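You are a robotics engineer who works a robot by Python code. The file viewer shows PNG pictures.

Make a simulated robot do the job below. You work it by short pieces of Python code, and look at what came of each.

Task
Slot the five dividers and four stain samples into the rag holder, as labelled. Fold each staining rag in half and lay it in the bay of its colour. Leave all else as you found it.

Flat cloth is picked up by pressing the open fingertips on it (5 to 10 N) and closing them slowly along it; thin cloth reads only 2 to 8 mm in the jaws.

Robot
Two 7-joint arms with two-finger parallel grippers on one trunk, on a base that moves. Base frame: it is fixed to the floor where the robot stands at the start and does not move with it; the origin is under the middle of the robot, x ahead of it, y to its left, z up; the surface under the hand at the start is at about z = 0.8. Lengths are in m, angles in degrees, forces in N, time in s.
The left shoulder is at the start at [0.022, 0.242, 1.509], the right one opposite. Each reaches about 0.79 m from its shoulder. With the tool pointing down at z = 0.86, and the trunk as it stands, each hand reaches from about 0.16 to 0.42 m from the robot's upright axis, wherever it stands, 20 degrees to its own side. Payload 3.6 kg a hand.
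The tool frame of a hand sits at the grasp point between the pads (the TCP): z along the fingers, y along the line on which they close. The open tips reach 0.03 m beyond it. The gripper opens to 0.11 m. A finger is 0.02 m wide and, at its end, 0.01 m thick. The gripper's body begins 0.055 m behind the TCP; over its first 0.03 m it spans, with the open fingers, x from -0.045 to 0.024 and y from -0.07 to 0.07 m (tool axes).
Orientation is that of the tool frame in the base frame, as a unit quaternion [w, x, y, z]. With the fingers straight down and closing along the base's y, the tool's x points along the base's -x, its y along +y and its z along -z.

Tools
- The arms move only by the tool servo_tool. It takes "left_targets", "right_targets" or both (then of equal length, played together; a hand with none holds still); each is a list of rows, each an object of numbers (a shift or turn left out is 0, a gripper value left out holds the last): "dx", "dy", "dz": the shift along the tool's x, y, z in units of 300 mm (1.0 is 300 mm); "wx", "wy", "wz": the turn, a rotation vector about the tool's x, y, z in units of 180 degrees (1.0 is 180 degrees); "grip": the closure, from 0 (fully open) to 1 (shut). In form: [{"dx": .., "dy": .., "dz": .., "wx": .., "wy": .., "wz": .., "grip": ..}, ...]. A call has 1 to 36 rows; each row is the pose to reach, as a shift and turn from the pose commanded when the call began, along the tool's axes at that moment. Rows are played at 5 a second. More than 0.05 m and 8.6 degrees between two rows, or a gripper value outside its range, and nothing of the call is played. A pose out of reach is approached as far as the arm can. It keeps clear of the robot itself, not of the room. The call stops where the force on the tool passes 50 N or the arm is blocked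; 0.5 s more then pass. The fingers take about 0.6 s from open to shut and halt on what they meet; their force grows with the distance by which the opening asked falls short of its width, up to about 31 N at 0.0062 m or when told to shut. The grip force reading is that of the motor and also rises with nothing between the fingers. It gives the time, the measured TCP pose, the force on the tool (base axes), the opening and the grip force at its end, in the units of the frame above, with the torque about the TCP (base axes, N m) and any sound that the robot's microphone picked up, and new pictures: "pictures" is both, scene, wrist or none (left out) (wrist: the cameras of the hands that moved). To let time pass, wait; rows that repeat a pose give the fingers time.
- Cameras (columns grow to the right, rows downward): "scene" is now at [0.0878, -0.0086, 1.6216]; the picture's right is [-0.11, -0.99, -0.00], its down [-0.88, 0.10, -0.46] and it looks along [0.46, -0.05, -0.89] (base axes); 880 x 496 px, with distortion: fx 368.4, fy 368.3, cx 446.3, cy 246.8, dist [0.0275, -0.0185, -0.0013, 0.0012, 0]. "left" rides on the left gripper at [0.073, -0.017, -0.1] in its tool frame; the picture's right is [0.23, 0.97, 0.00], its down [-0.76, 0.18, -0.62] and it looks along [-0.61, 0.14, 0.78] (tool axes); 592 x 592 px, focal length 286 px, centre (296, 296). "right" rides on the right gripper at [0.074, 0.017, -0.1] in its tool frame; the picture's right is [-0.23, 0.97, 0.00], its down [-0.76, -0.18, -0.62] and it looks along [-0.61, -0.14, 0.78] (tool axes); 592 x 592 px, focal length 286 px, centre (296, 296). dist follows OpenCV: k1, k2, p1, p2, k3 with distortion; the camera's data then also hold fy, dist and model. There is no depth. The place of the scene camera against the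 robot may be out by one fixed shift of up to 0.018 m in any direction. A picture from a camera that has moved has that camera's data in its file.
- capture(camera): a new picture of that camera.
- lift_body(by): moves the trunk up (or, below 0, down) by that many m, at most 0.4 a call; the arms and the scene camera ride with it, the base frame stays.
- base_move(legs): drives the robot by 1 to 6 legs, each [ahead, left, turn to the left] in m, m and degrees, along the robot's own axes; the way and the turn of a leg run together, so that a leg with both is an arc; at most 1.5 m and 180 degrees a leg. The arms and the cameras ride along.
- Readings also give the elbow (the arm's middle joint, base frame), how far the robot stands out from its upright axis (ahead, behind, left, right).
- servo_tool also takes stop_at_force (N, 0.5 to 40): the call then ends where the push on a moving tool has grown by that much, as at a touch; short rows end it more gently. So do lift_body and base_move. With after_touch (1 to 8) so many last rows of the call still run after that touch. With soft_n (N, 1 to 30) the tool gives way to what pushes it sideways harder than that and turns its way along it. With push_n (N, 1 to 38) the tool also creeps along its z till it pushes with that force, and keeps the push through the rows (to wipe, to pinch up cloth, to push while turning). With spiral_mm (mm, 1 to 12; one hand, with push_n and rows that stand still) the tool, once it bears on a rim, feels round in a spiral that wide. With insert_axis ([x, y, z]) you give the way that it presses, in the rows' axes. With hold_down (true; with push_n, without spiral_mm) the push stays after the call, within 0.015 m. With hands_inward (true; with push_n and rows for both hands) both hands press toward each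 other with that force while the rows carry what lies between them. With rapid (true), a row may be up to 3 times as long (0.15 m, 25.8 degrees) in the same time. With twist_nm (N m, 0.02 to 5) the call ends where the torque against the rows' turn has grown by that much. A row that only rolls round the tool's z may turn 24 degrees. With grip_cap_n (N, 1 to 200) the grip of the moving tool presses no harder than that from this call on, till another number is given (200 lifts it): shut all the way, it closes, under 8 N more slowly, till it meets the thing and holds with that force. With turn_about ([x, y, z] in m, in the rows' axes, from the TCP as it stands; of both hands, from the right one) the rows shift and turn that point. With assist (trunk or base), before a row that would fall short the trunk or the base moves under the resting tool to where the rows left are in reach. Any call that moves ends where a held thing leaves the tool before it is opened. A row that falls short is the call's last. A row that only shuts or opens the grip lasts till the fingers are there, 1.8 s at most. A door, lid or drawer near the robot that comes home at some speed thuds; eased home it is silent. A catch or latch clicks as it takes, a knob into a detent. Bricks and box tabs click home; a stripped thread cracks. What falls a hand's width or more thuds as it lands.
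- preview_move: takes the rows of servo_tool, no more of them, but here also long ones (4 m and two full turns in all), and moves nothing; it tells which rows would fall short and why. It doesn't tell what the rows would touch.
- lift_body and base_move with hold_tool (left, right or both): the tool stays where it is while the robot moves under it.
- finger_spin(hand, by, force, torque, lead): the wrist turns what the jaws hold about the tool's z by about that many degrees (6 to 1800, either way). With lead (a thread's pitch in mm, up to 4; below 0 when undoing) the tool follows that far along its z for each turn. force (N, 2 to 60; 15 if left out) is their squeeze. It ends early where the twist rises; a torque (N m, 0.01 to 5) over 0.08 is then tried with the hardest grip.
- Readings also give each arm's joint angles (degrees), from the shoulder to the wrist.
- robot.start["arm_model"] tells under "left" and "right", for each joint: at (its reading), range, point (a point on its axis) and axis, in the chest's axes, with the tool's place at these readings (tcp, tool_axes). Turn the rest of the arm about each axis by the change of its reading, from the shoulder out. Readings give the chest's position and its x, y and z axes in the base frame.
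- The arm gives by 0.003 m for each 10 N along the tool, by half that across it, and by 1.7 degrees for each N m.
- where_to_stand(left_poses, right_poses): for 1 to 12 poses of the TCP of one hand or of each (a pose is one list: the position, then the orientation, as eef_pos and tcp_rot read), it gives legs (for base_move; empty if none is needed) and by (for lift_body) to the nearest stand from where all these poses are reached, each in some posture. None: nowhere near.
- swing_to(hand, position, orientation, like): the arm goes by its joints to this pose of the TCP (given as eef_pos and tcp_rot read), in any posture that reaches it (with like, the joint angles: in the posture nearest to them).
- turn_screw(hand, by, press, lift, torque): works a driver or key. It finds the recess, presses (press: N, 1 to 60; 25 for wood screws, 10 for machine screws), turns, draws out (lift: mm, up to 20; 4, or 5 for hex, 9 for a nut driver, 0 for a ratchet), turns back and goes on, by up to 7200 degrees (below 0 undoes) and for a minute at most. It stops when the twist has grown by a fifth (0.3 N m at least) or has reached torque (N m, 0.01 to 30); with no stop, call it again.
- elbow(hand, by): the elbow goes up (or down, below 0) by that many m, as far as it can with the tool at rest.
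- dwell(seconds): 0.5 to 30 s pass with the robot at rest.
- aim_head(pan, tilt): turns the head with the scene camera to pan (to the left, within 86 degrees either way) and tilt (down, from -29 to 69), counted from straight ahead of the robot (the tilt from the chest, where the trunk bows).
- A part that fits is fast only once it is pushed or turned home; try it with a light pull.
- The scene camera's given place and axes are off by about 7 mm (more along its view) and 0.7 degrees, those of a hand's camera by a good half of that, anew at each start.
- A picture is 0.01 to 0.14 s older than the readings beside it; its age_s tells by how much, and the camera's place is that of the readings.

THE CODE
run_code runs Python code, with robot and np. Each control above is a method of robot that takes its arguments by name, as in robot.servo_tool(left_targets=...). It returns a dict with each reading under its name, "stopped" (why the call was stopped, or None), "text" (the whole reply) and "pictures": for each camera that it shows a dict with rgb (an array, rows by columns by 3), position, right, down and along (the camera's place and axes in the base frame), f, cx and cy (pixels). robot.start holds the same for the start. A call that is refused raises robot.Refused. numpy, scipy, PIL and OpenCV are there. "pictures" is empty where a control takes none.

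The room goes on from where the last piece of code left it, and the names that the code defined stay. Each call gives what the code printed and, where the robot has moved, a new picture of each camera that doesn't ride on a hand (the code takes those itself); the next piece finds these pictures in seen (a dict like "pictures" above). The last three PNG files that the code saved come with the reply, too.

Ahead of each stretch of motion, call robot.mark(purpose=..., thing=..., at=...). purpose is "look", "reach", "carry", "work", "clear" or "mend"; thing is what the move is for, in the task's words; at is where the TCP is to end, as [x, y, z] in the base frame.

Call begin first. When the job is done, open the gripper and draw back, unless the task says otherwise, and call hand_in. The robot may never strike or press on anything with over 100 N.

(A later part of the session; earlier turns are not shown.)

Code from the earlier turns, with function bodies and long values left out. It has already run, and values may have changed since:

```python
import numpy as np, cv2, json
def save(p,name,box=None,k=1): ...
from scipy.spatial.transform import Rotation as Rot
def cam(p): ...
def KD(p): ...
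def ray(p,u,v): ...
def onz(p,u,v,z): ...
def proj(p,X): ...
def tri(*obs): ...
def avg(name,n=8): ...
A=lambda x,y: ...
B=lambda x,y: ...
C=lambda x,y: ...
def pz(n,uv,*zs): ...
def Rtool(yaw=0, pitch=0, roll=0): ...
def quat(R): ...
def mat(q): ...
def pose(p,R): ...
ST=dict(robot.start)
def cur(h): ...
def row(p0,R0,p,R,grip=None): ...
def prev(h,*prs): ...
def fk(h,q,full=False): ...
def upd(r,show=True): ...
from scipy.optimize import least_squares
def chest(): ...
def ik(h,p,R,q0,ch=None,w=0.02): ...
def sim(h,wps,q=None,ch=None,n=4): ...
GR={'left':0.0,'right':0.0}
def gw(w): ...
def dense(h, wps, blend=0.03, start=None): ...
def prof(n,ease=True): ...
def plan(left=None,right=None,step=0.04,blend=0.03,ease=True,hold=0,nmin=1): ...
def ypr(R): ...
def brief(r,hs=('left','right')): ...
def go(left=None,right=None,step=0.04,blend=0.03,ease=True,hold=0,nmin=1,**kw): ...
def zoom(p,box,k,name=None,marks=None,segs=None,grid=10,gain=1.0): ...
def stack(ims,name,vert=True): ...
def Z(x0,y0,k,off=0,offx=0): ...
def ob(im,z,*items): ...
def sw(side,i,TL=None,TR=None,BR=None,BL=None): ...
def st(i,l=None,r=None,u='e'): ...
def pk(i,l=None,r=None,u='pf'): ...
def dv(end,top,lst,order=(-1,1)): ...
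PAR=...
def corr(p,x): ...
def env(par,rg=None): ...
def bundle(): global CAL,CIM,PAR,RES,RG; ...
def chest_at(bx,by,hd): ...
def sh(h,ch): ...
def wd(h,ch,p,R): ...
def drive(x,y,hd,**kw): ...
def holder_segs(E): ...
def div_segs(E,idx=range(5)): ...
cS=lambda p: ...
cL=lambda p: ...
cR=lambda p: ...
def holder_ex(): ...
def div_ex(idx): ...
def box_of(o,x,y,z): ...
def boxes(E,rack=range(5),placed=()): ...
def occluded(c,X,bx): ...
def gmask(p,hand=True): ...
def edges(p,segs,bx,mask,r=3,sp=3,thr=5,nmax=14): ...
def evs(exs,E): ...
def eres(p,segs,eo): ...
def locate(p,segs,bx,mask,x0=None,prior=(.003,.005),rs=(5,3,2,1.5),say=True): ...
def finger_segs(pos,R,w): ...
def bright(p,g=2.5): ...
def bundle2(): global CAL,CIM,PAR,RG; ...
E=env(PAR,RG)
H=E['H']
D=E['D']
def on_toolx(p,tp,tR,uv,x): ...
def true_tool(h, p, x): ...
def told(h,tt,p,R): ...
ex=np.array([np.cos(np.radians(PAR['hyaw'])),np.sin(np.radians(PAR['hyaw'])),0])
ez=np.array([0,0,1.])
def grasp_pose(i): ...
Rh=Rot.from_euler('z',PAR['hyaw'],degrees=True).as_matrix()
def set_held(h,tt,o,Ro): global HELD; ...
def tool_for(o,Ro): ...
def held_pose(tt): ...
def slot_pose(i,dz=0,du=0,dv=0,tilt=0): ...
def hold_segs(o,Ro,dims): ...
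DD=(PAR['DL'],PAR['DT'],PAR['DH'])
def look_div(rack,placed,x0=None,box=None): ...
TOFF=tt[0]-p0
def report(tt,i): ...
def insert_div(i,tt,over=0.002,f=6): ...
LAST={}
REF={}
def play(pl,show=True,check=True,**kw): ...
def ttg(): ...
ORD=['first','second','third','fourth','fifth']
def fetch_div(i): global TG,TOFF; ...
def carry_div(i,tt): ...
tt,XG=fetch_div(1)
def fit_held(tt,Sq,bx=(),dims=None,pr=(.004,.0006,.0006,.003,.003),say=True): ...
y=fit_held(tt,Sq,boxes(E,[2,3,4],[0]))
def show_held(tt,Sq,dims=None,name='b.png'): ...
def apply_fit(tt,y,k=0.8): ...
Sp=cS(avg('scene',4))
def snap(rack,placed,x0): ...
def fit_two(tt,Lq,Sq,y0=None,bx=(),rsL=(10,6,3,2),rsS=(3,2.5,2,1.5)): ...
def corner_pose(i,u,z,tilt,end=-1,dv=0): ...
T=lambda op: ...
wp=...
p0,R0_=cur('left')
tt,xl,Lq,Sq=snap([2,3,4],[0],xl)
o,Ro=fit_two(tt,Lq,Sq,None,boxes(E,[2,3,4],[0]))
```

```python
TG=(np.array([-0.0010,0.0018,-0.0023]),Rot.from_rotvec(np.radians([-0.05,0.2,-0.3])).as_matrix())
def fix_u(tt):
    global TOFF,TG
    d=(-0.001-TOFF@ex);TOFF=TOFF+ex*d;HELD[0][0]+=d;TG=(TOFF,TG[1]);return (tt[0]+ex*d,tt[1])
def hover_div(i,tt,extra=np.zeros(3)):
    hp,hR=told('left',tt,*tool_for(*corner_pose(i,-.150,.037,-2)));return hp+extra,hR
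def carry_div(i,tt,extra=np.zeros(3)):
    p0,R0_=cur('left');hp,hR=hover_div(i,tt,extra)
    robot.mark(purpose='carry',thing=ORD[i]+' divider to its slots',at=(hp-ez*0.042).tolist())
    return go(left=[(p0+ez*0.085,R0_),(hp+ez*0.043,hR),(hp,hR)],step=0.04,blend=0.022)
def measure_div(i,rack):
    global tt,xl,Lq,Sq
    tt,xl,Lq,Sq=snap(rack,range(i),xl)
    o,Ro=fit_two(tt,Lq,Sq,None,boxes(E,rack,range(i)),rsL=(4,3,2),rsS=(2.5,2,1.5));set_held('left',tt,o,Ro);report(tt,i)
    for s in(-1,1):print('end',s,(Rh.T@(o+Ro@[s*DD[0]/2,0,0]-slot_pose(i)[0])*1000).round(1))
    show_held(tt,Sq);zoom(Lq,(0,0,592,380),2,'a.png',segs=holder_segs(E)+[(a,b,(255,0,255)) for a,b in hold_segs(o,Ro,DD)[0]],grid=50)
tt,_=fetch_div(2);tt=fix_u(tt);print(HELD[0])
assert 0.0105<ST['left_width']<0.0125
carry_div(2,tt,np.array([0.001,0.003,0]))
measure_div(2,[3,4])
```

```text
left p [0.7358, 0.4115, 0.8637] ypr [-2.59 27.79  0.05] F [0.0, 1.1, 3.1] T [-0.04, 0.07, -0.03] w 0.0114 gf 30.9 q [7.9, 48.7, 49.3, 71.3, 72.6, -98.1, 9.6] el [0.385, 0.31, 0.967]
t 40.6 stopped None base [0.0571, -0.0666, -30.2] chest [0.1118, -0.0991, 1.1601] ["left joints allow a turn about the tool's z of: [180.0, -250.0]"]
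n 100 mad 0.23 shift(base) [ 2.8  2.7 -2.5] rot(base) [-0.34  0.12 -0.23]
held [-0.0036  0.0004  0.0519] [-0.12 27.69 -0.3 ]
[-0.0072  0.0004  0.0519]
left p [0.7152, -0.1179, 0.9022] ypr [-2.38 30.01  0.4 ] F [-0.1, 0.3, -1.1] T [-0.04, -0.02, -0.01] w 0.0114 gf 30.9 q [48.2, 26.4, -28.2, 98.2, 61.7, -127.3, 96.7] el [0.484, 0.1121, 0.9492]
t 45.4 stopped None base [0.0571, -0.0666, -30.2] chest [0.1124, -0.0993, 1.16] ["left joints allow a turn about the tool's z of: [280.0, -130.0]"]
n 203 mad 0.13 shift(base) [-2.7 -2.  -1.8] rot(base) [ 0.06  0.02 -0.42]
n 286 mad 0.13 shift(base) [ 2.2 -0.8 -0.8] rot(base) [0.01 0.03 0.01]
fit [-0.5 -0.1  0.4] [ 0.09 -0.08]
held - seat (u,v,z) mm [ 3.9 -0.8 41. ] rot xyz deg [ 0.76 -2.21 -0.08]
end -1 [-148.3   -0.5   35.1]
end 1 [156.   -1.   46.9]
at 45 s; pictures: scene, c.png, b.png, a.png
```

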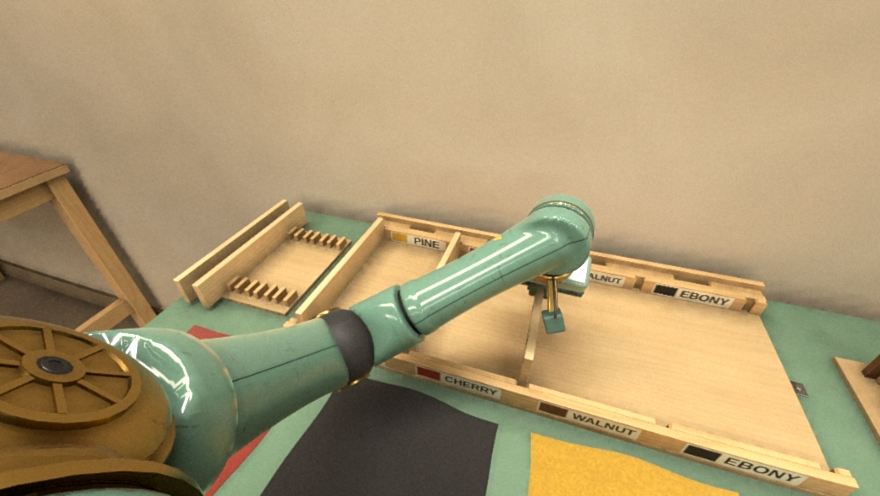

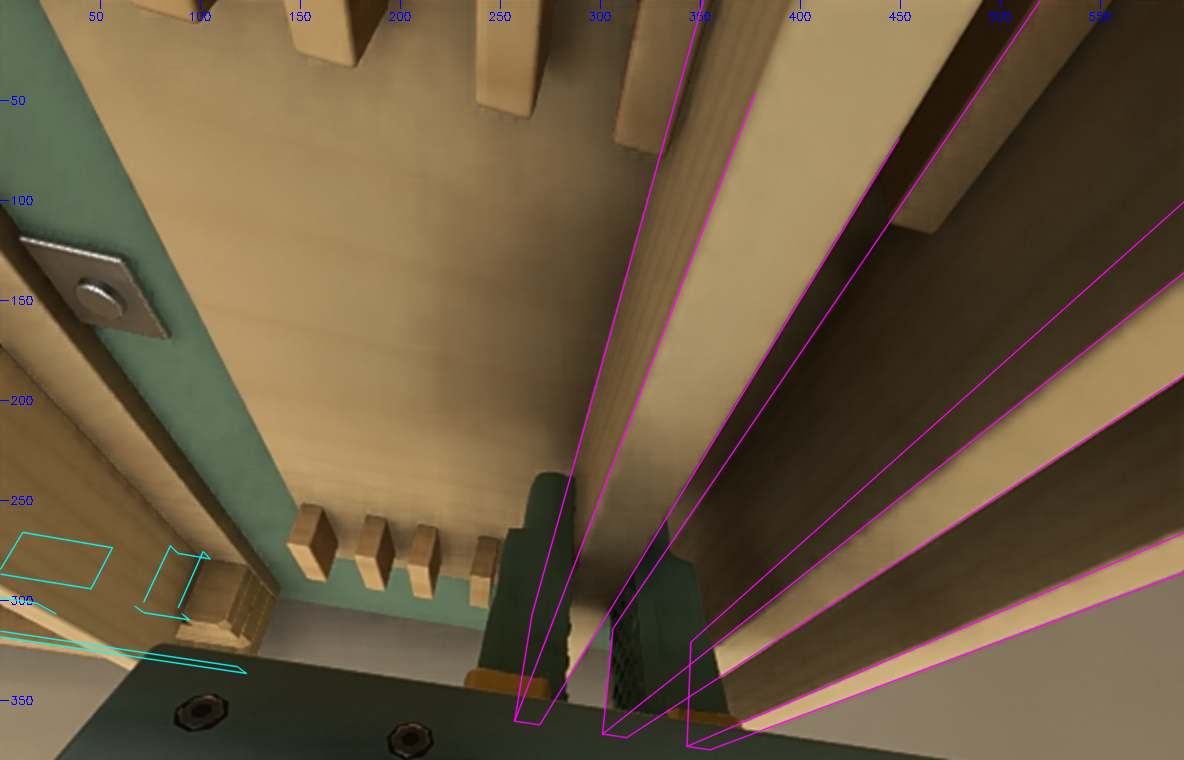

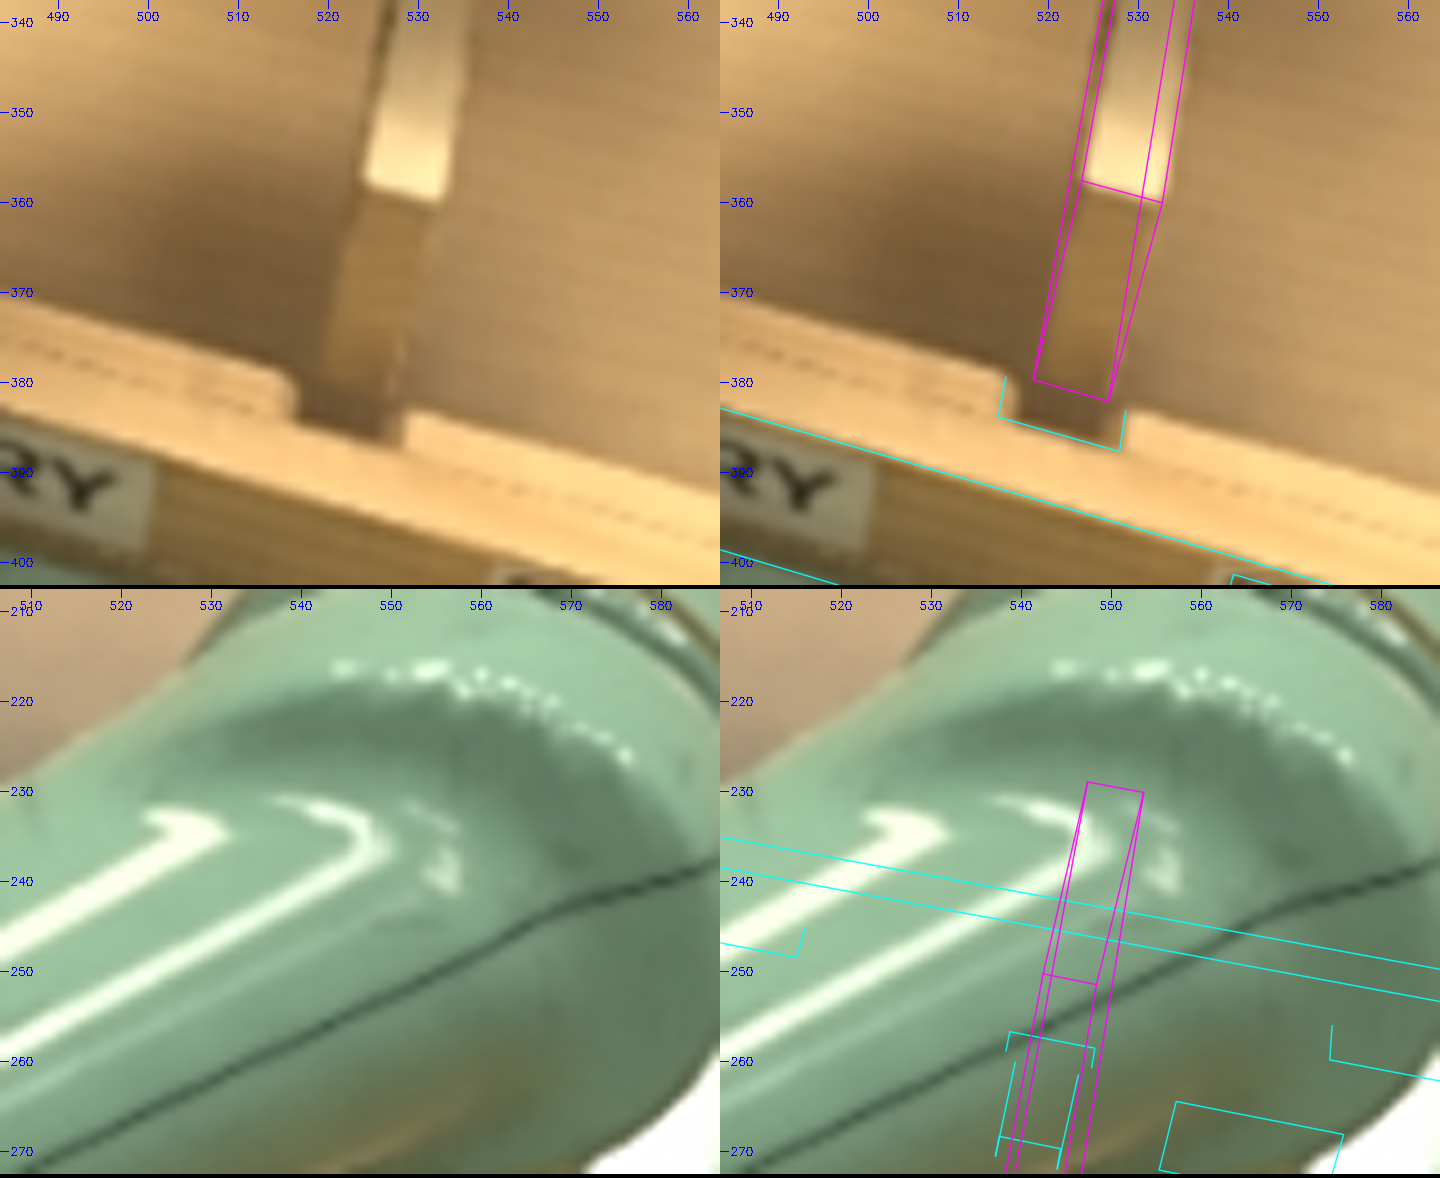

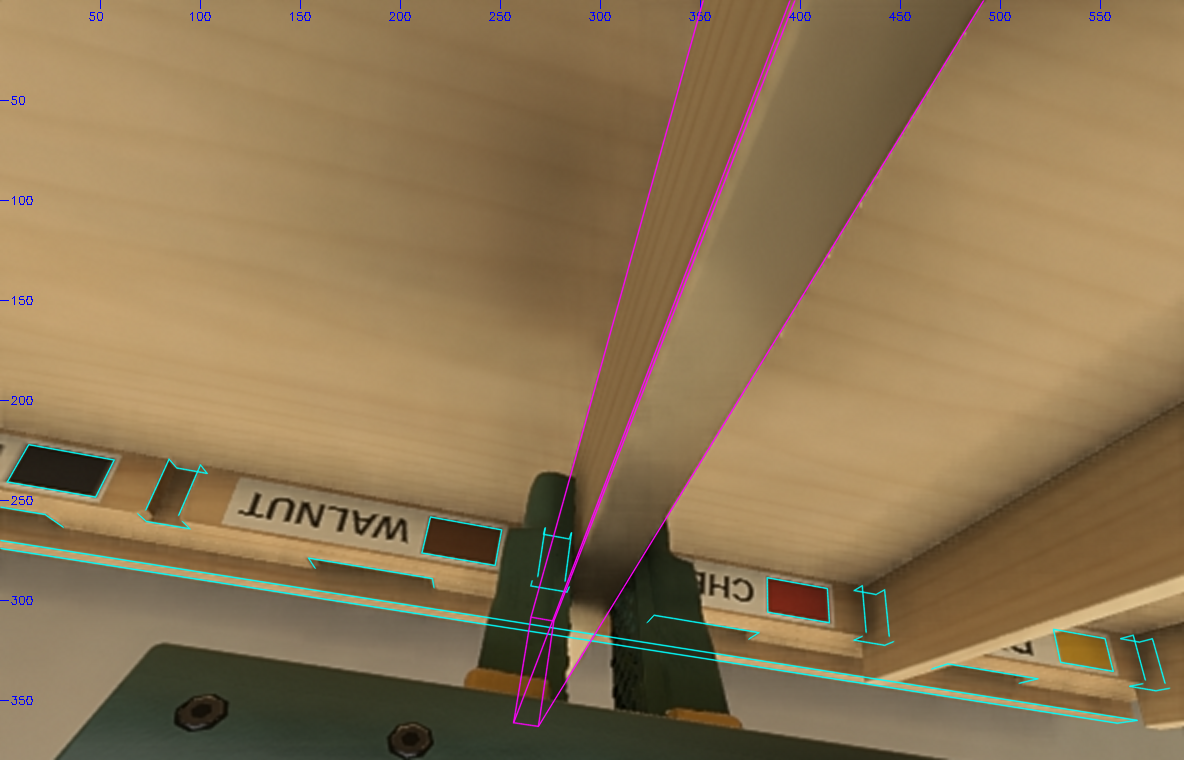

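```python
def seat_div(i,back=-.1536):
    global TOFF
    o,Ro=held_pose(tt);e=ypr(HELD[1]);Rfix=Rtool(e[0],e[1],-0.1);Ro2=tt[1]@Rfix.T
    piv=Ro.T@(tt[0]-o);set_held('left',tt,tt[0]-Ro2@piv,Ro2)
    T=lambda op:told('left',tt,*tool_for(*op));TOFF=tt[0]-cur('left')[0]
    wp=[T(corner_pose(i,-.1497,.033,-2)),T(corner_pose(i,-.150,.027,-2.1)),T(corner_pose(i,back+.001,.0245,-2.2)),T(corner_pose(i,back,.023,-2.2)),T(corner_pose(i,back,.021,-1.6)),T(corner_pose(i,back,.019,-.9)),T(corner_pose(i,-.153,.016,-.3)),T(corner_pose(i,-.1526,.011,0)),T(corner_pose(i,-.1526,.006,0)),T(corner_pose(i,-.1526,.002,0)),T(corner_pose(i,-.1526,-.002,0))]
    robot.mark(purpose='carry',thing=ORD[i]+' divider into its slots',at=wp[-1][0].tolist())
    return play({'left':[(p,R,1.0) for p,R in wp]},stop_at_force=9)
seat_div(2)
measure_div(2,[3,4])
```

```text
left p [0.7127, -0.1167, 0.8632] ypr [-2.33 27.77 -0.37] F [0.2, -0.3, 7.8] T [-0.02, 0.15, 0.0] w 0.0114 gf 31.3 q [45.3, 26.9, -29.3, 95.0, 58.0, -119.2, 93.2] el [0.4752, 0.119, 0.9399]
t 48.1 stopped None base [0.0571, -0.0666, -30.2] chest [0.1117, -0.0993, 1.1605] ["left joints allow a turn about the tool's z of: [280.0, -130.0]"]
n 139 mad 0.18 shift(base) [-2.5 -0.2 -2.4] rot(base) [-0.02  0.02 -0.64]
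n 297 mad 0.12 shift(base) [ 2.1 -0.7 -0.8] rot(base) [ 0.01  0.03 -0.  ]
fit [-2.6 -0.4  1.1] [0.83 0.34]
held - seat (u,v,z) mm [-3.7  0.2  2.1] rot xyz deg [-0.29  0.86  0.1 ]
end -1 [-156.    -0.1    4.4]
end 1 [148.6   0.5  -0.2]
at 48 s; pictures: scene, b.png, a.png
```

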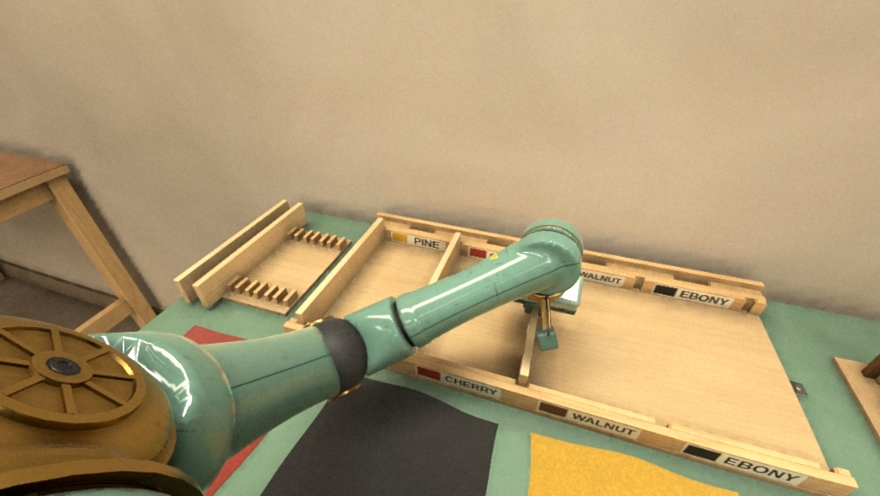

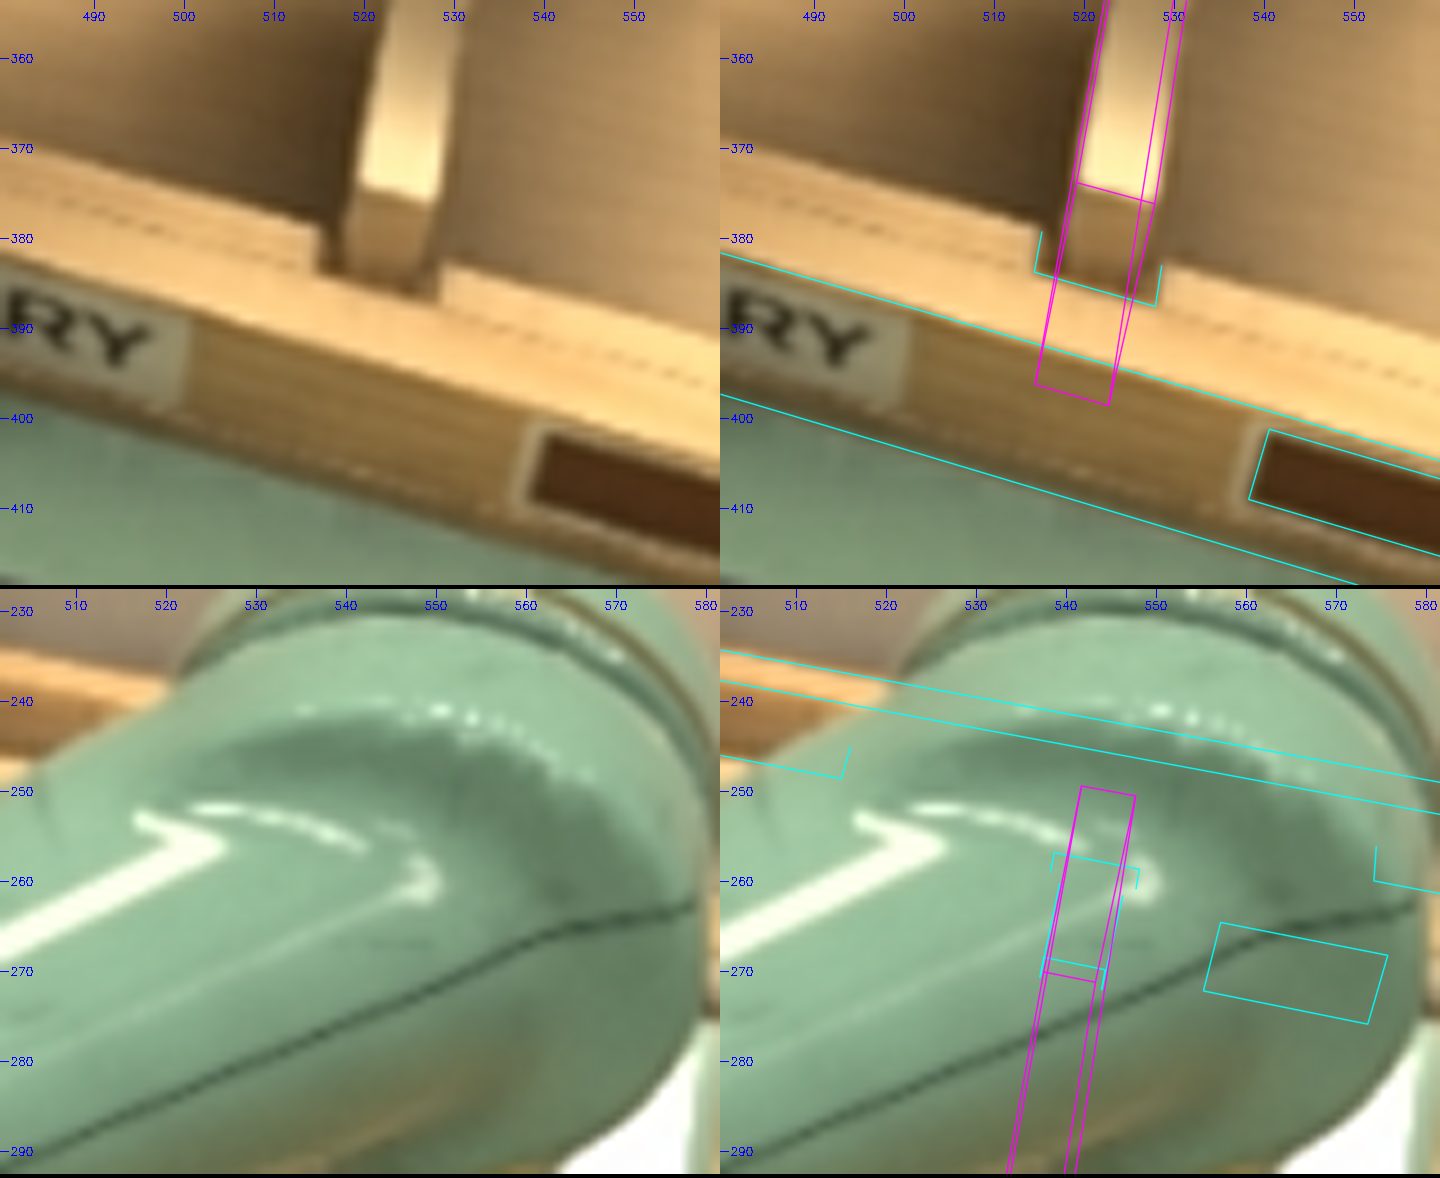

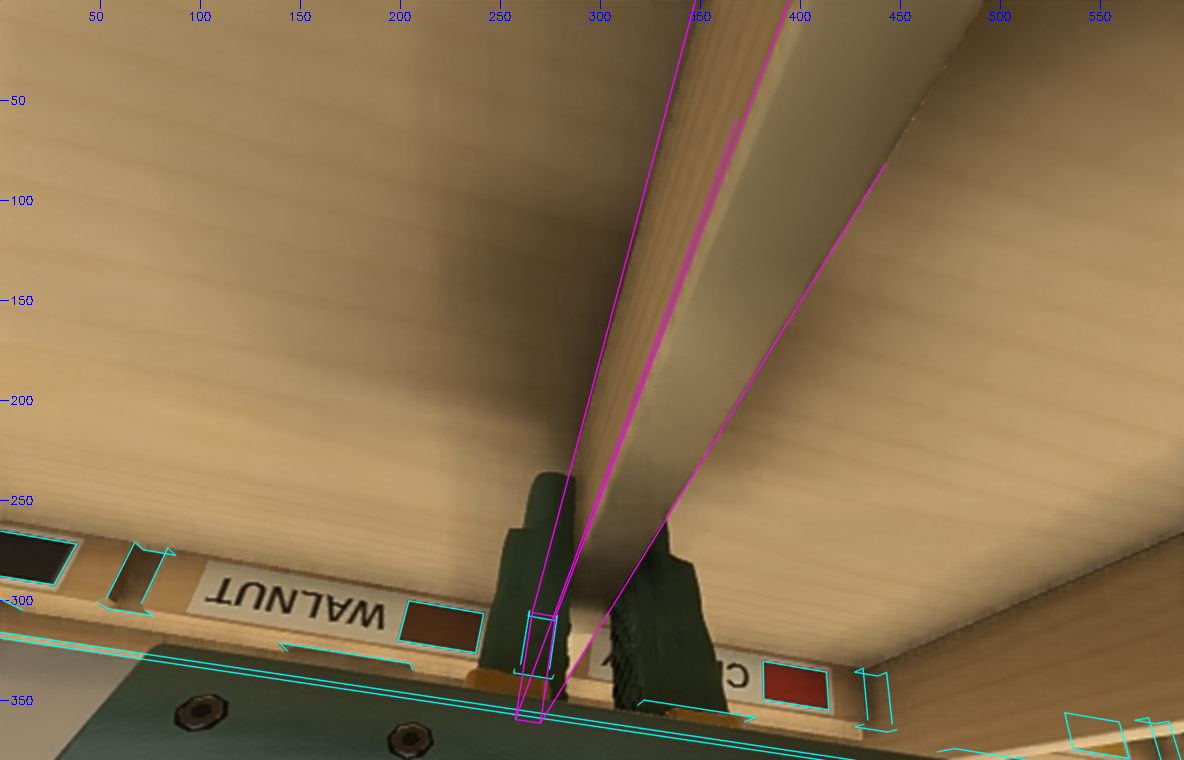

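```python
def fetch_div(i):
    global TOFF,TG
    p0,R0_=cur('left');gp,gR=told('left',ttg(),*grasp_pose(i))
    if LAST.get('left') is not None:REF['left']=LAST['left']
    robot.mark(purpose='reach',thing=ORD[i]+' divider',at=gp.tolist())
    o=gw(0.028);GR['left']=o
    pl=plan(left=[(p0+ez*0.06,R0_),(gp+ez*0.06,gR),(gp,gR)],step=0.045,blend=0.02)
    pl['left']=[(p0,R0_,gw(0.02)),(p0,R0_,o)]+pl['left']+[(gp,gR,gw(0.024)),(gp,gR,gw(0.019)),(gp,gR,1.0),(gp,gR,1.0)]
    r=play(pl)
    Lp=cL(avg('left',5));rack=list(range(i,5))
    x,eo=locate(Lp,evs(div_ex(rack),E),boxes(E,rack,range(i)),gmask(Lp),XG,rs=(4,3,2,1.5))
    tt=true_tool('left',Lp,x);set_held('left',tt,D(i,0,0,0),Rh);TOFF=tt[0]-cur('left')[0];TG=(TOFF,TG[1]);tt=fix_u(tt);print('held',HELD[0],ypr(HELD[1]))
    Sp=cS(avg('scene',5));xs,eo=locate(Sp,evs(holder_ex(),E),boxes(E,rack,range(i)),gmask(Sp,False),CIM['S4'],prior=(.002,.002),rs=(2,1.5),say=False)
    sg=[(a,b,(255,0,255)) for j in range(i) for a,b in hold_segs(*slot_pose(j),DD)[0] if max(a[2],b[2])>.85]
    zoom(corr(Sp,xs),(260,195,720,450),3.4,'c.png',segs=sg,grid=50)
    return tt
TG=(np.array([-0.0010,0.003,-0.0025]),Rot.from_rotvec(np.radians([-0.1,0.15,-0.3])).as_matrix())
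tt=fetch_div(3)
assert 0.0105<ST['left_width']<0.0125
carry_div(3,tt,np.array([0.0015,0.005,0.001]))
measure_div(3,[4])
```

```text
left p [0.7374, 0.4521, 0.8611] ypr [-2.28 27.91 -0.14] F [-0.2, 0.7, 1.1] T [-0.04, 0.0, -0.03] w 0.0114 gf 31.7 q [5.8, 55.0, 48.2, 60.0, 76.5, -91.0, 1.8] el [0.3911, 0.3289, 0.995]
t 54.0 stopped None base [0.0571, -0.0666, -30.2] chest [0.1125, -0.0991, 1.1599] ["left joints allow a turn about the tool's z of: [170.0, -240.0]"]
n 35 mad 0.14 shift(base) [-17.4   0.2  -0.5] rot(base) [ 0.52  0.16 -0.37]
held [-0.0075 -0.0041  0.0514] [ 0.04 27.73  0.37]
left p [0.703, -0.301, 0.9022] ypr [-2.39 30.27 -0.07] F [0.1, 0.7, -1.1] T [-0.09, 0.0, -0.04] w 0.0114 gf 31.1 q [68.7, 4.2, -47.0, 63.2, 51.8, -112.7, 100.1] el [0.4911, -0.037, 1.012]
t 59.9 stopped None base [0.0571, -0.0666, -30.2] chest [0.1126, -0.0993, 1.1603] ["left joints allow a turn about the tool's z of: [280.0, -100.0]"]
n 169 mad 0.11 shift(base) [-2.5 -2.7 -0.4] rot(base) [ 0.1   0.24 -0.47]
n 214 mad 0.12 shift(base) [ 1.8 -0.9 -0.3] rot(base) [0.04 0.04 0.04]
fit [-4.2 -1.9  6.4] [ 0.28 -0.18]
held - seat (u,v,z) mm [-3.4 -0.  48.3] rot xyz deg [-0.35 -2.02 -0.4 ]
end -1 [-155.6    1.    43. ]
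end 1 [148.8  -1.1  53.7]
at 60 s; pictures: scene, c.png, b.png, a.png
```

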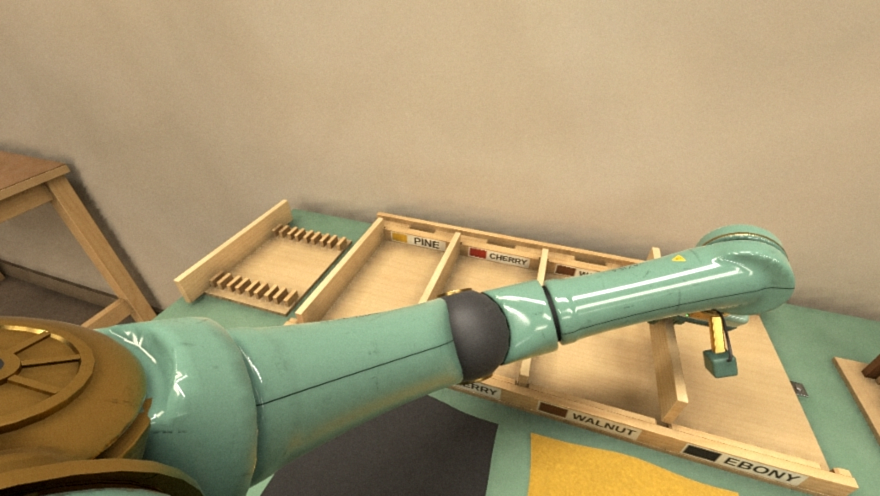

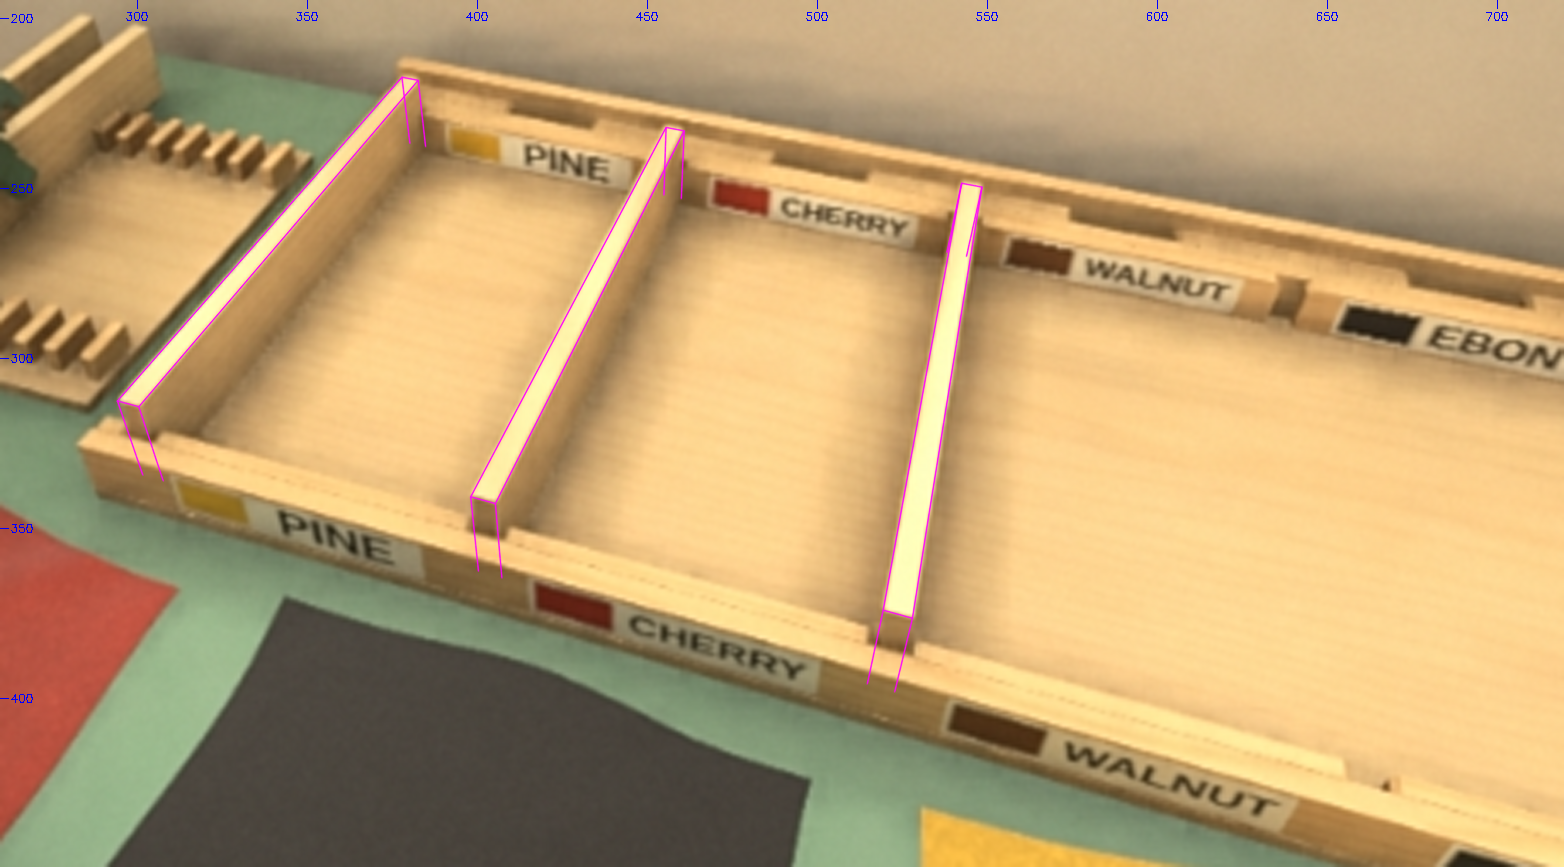

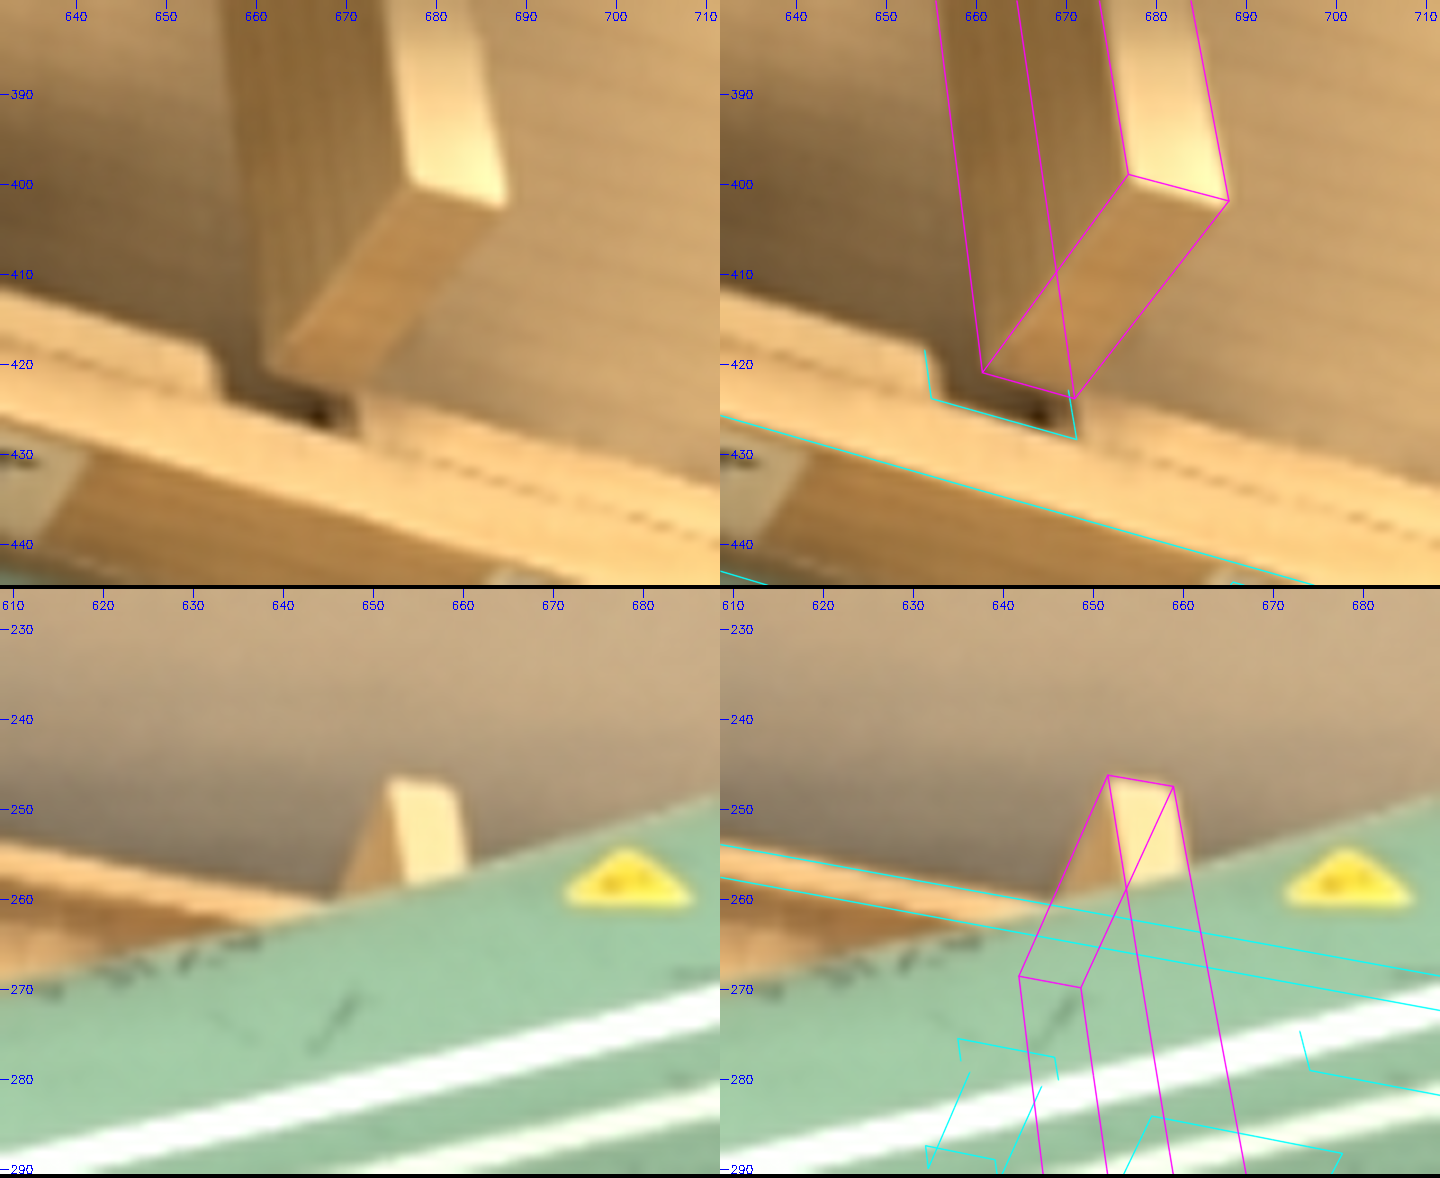

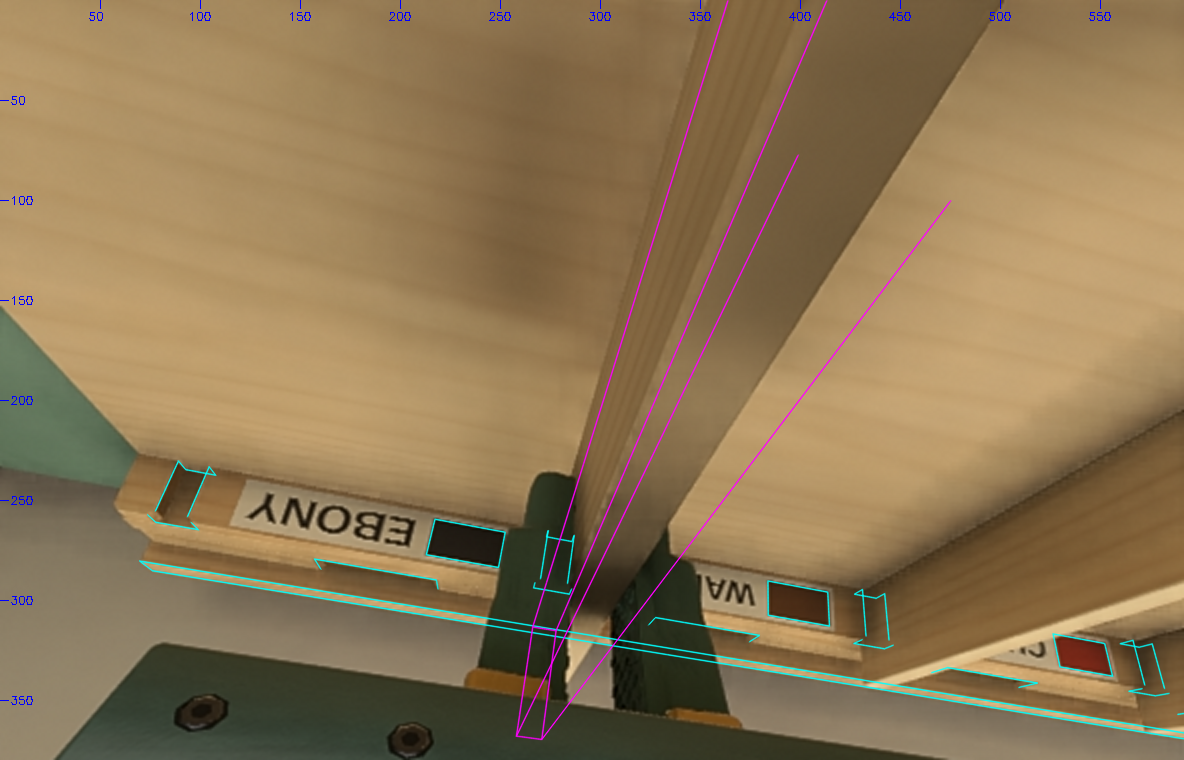

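```python
def nominal_held():
    global HELD
    HELD=(np.array([-0.0068,0,0.050]),Rtool(-0.05,27.9,-0.1))
nominal_held();TOFF=tt[0]-cur('left')[0]
measure_div(3,[4]);print(HELD[0],ypr(HELD[1]))
```

```text
n 169 mad 0.11 shift(base) [-2.5 -2.7 -0.4] rot(base) [ 0.1   0.25 -0.47]
n 213 mad 0.12 shift(base) [ 1.9 -0.9 -0.3] rot(base) [0.04 0.05 0.03]
fit [ 0.4 -0.1  0.1] [-0.21 -0.17]
held - seat (u,v,z) mm [ 0.8 -1.9 43.6] rot xyz deg [ 0.12 -2.33 -0.28]
end -1 [-151.4   -1.2   37.4]
end 1 [152.9  -2.7  49.8]
[-0.0071  0.      0.0499] [ 0.12 27.69 -0.1 ]
at 60 s; pictures: b.png, a.png
```

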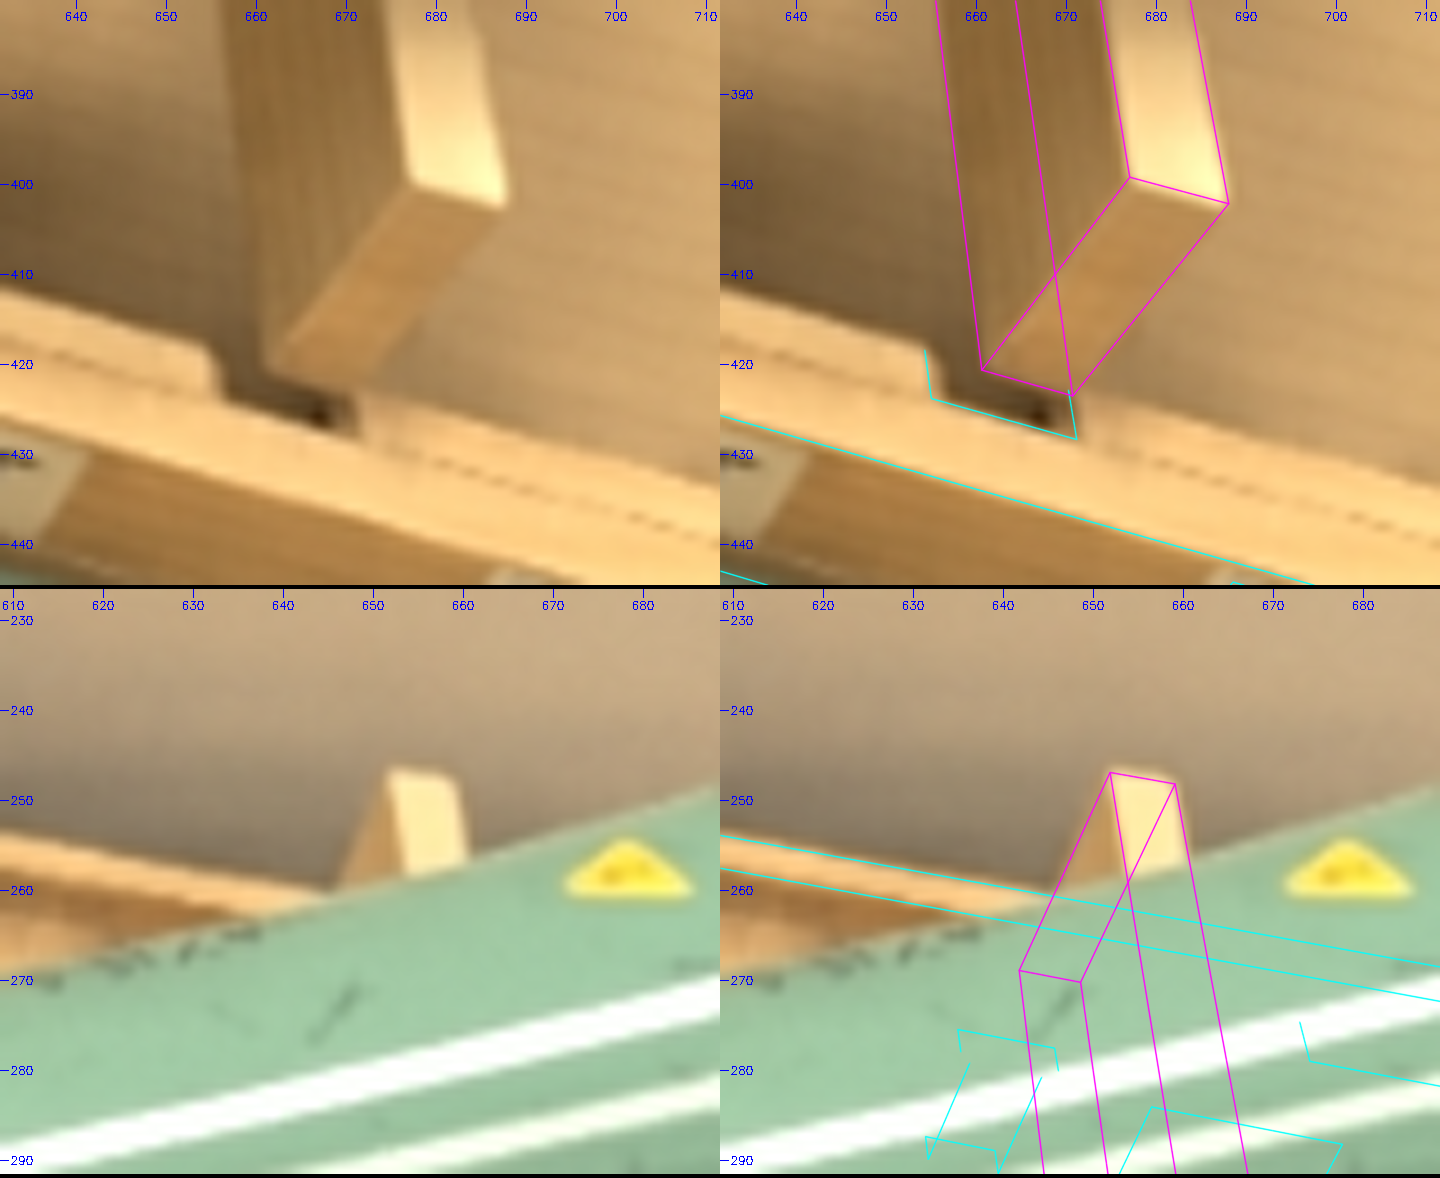

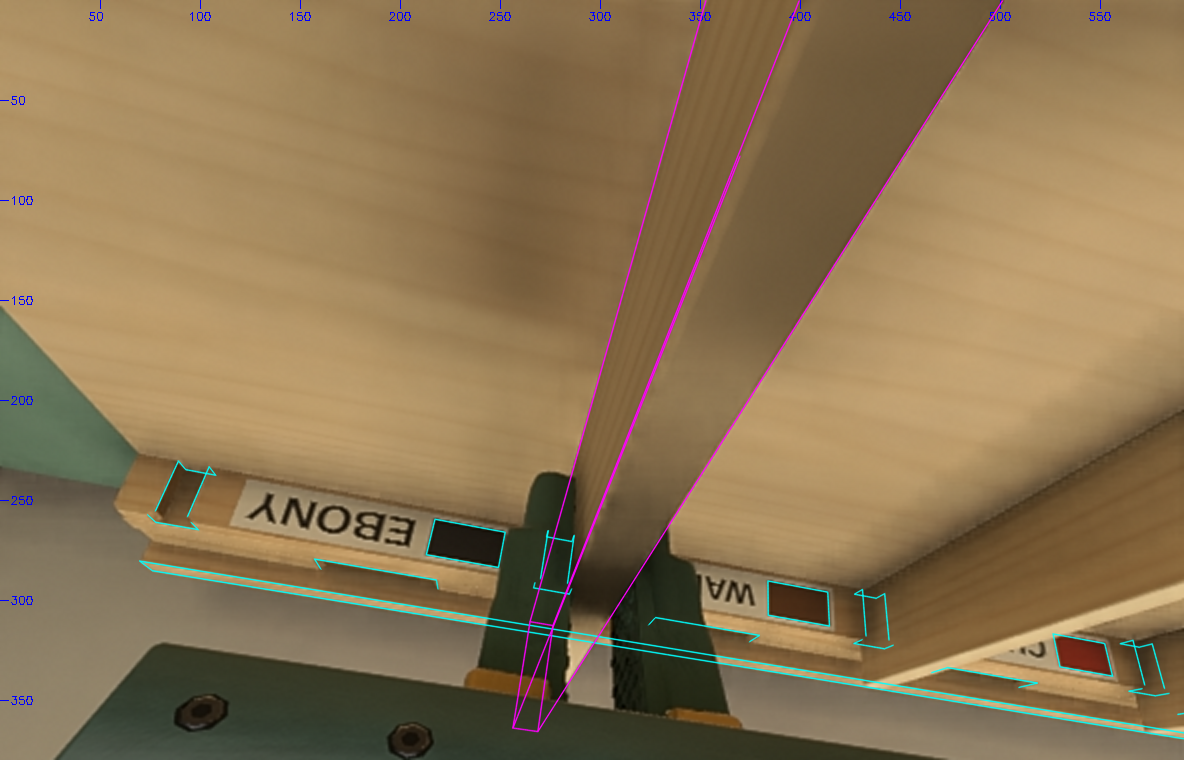

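```python
seat_div(3)
measure_div(3,[4])
gp,gR=told('left',ttg(),*grasp_pose(4));print(wd('left',chest(),gp,gR))
```

```text
left p [0.7038, -0.299, 0.8609] ypr [-1.94 27.77 -0.23] F [-0.8, 1.6, 7.5] T [0.04, 0.18, -0.01] w 0.0114 gf 31.1 q [67.7, 4.1, -49.8, 57.5, 50.6, -104.7, 97.5] el [0.488, -0.037, 1.007]
t 62.5 stopped None base [0.057, -0.0666, -30.2] chest [0.1113, -0.0986, 1.1607] ["left joints allow a turn about the tool's z of: [280.0, -110.0]"]
n 132 mad 0.15 shift(base) [-2.9 -2.7 -1.2] rot(base) [ 0.1   0.21 -0.48]
n 215 mad 0.13 shift(base) [ 2.4 -1.3 -0.4] rot(base) [0.05 0.07 0.03]
fit [-0.  0.  0.] [ 0.1  -0.03]
held - seat (u,v,z) mm [-1.   0.1  1.3] rot xyz deg [-0.03  0.23  0.13]
end -1 [-153.3   -0.3    1.9]
end 1 [151.2   0.4   0.6]
0.5815460167416316
at 63 s; pictures: scene, b.png, a.png
```

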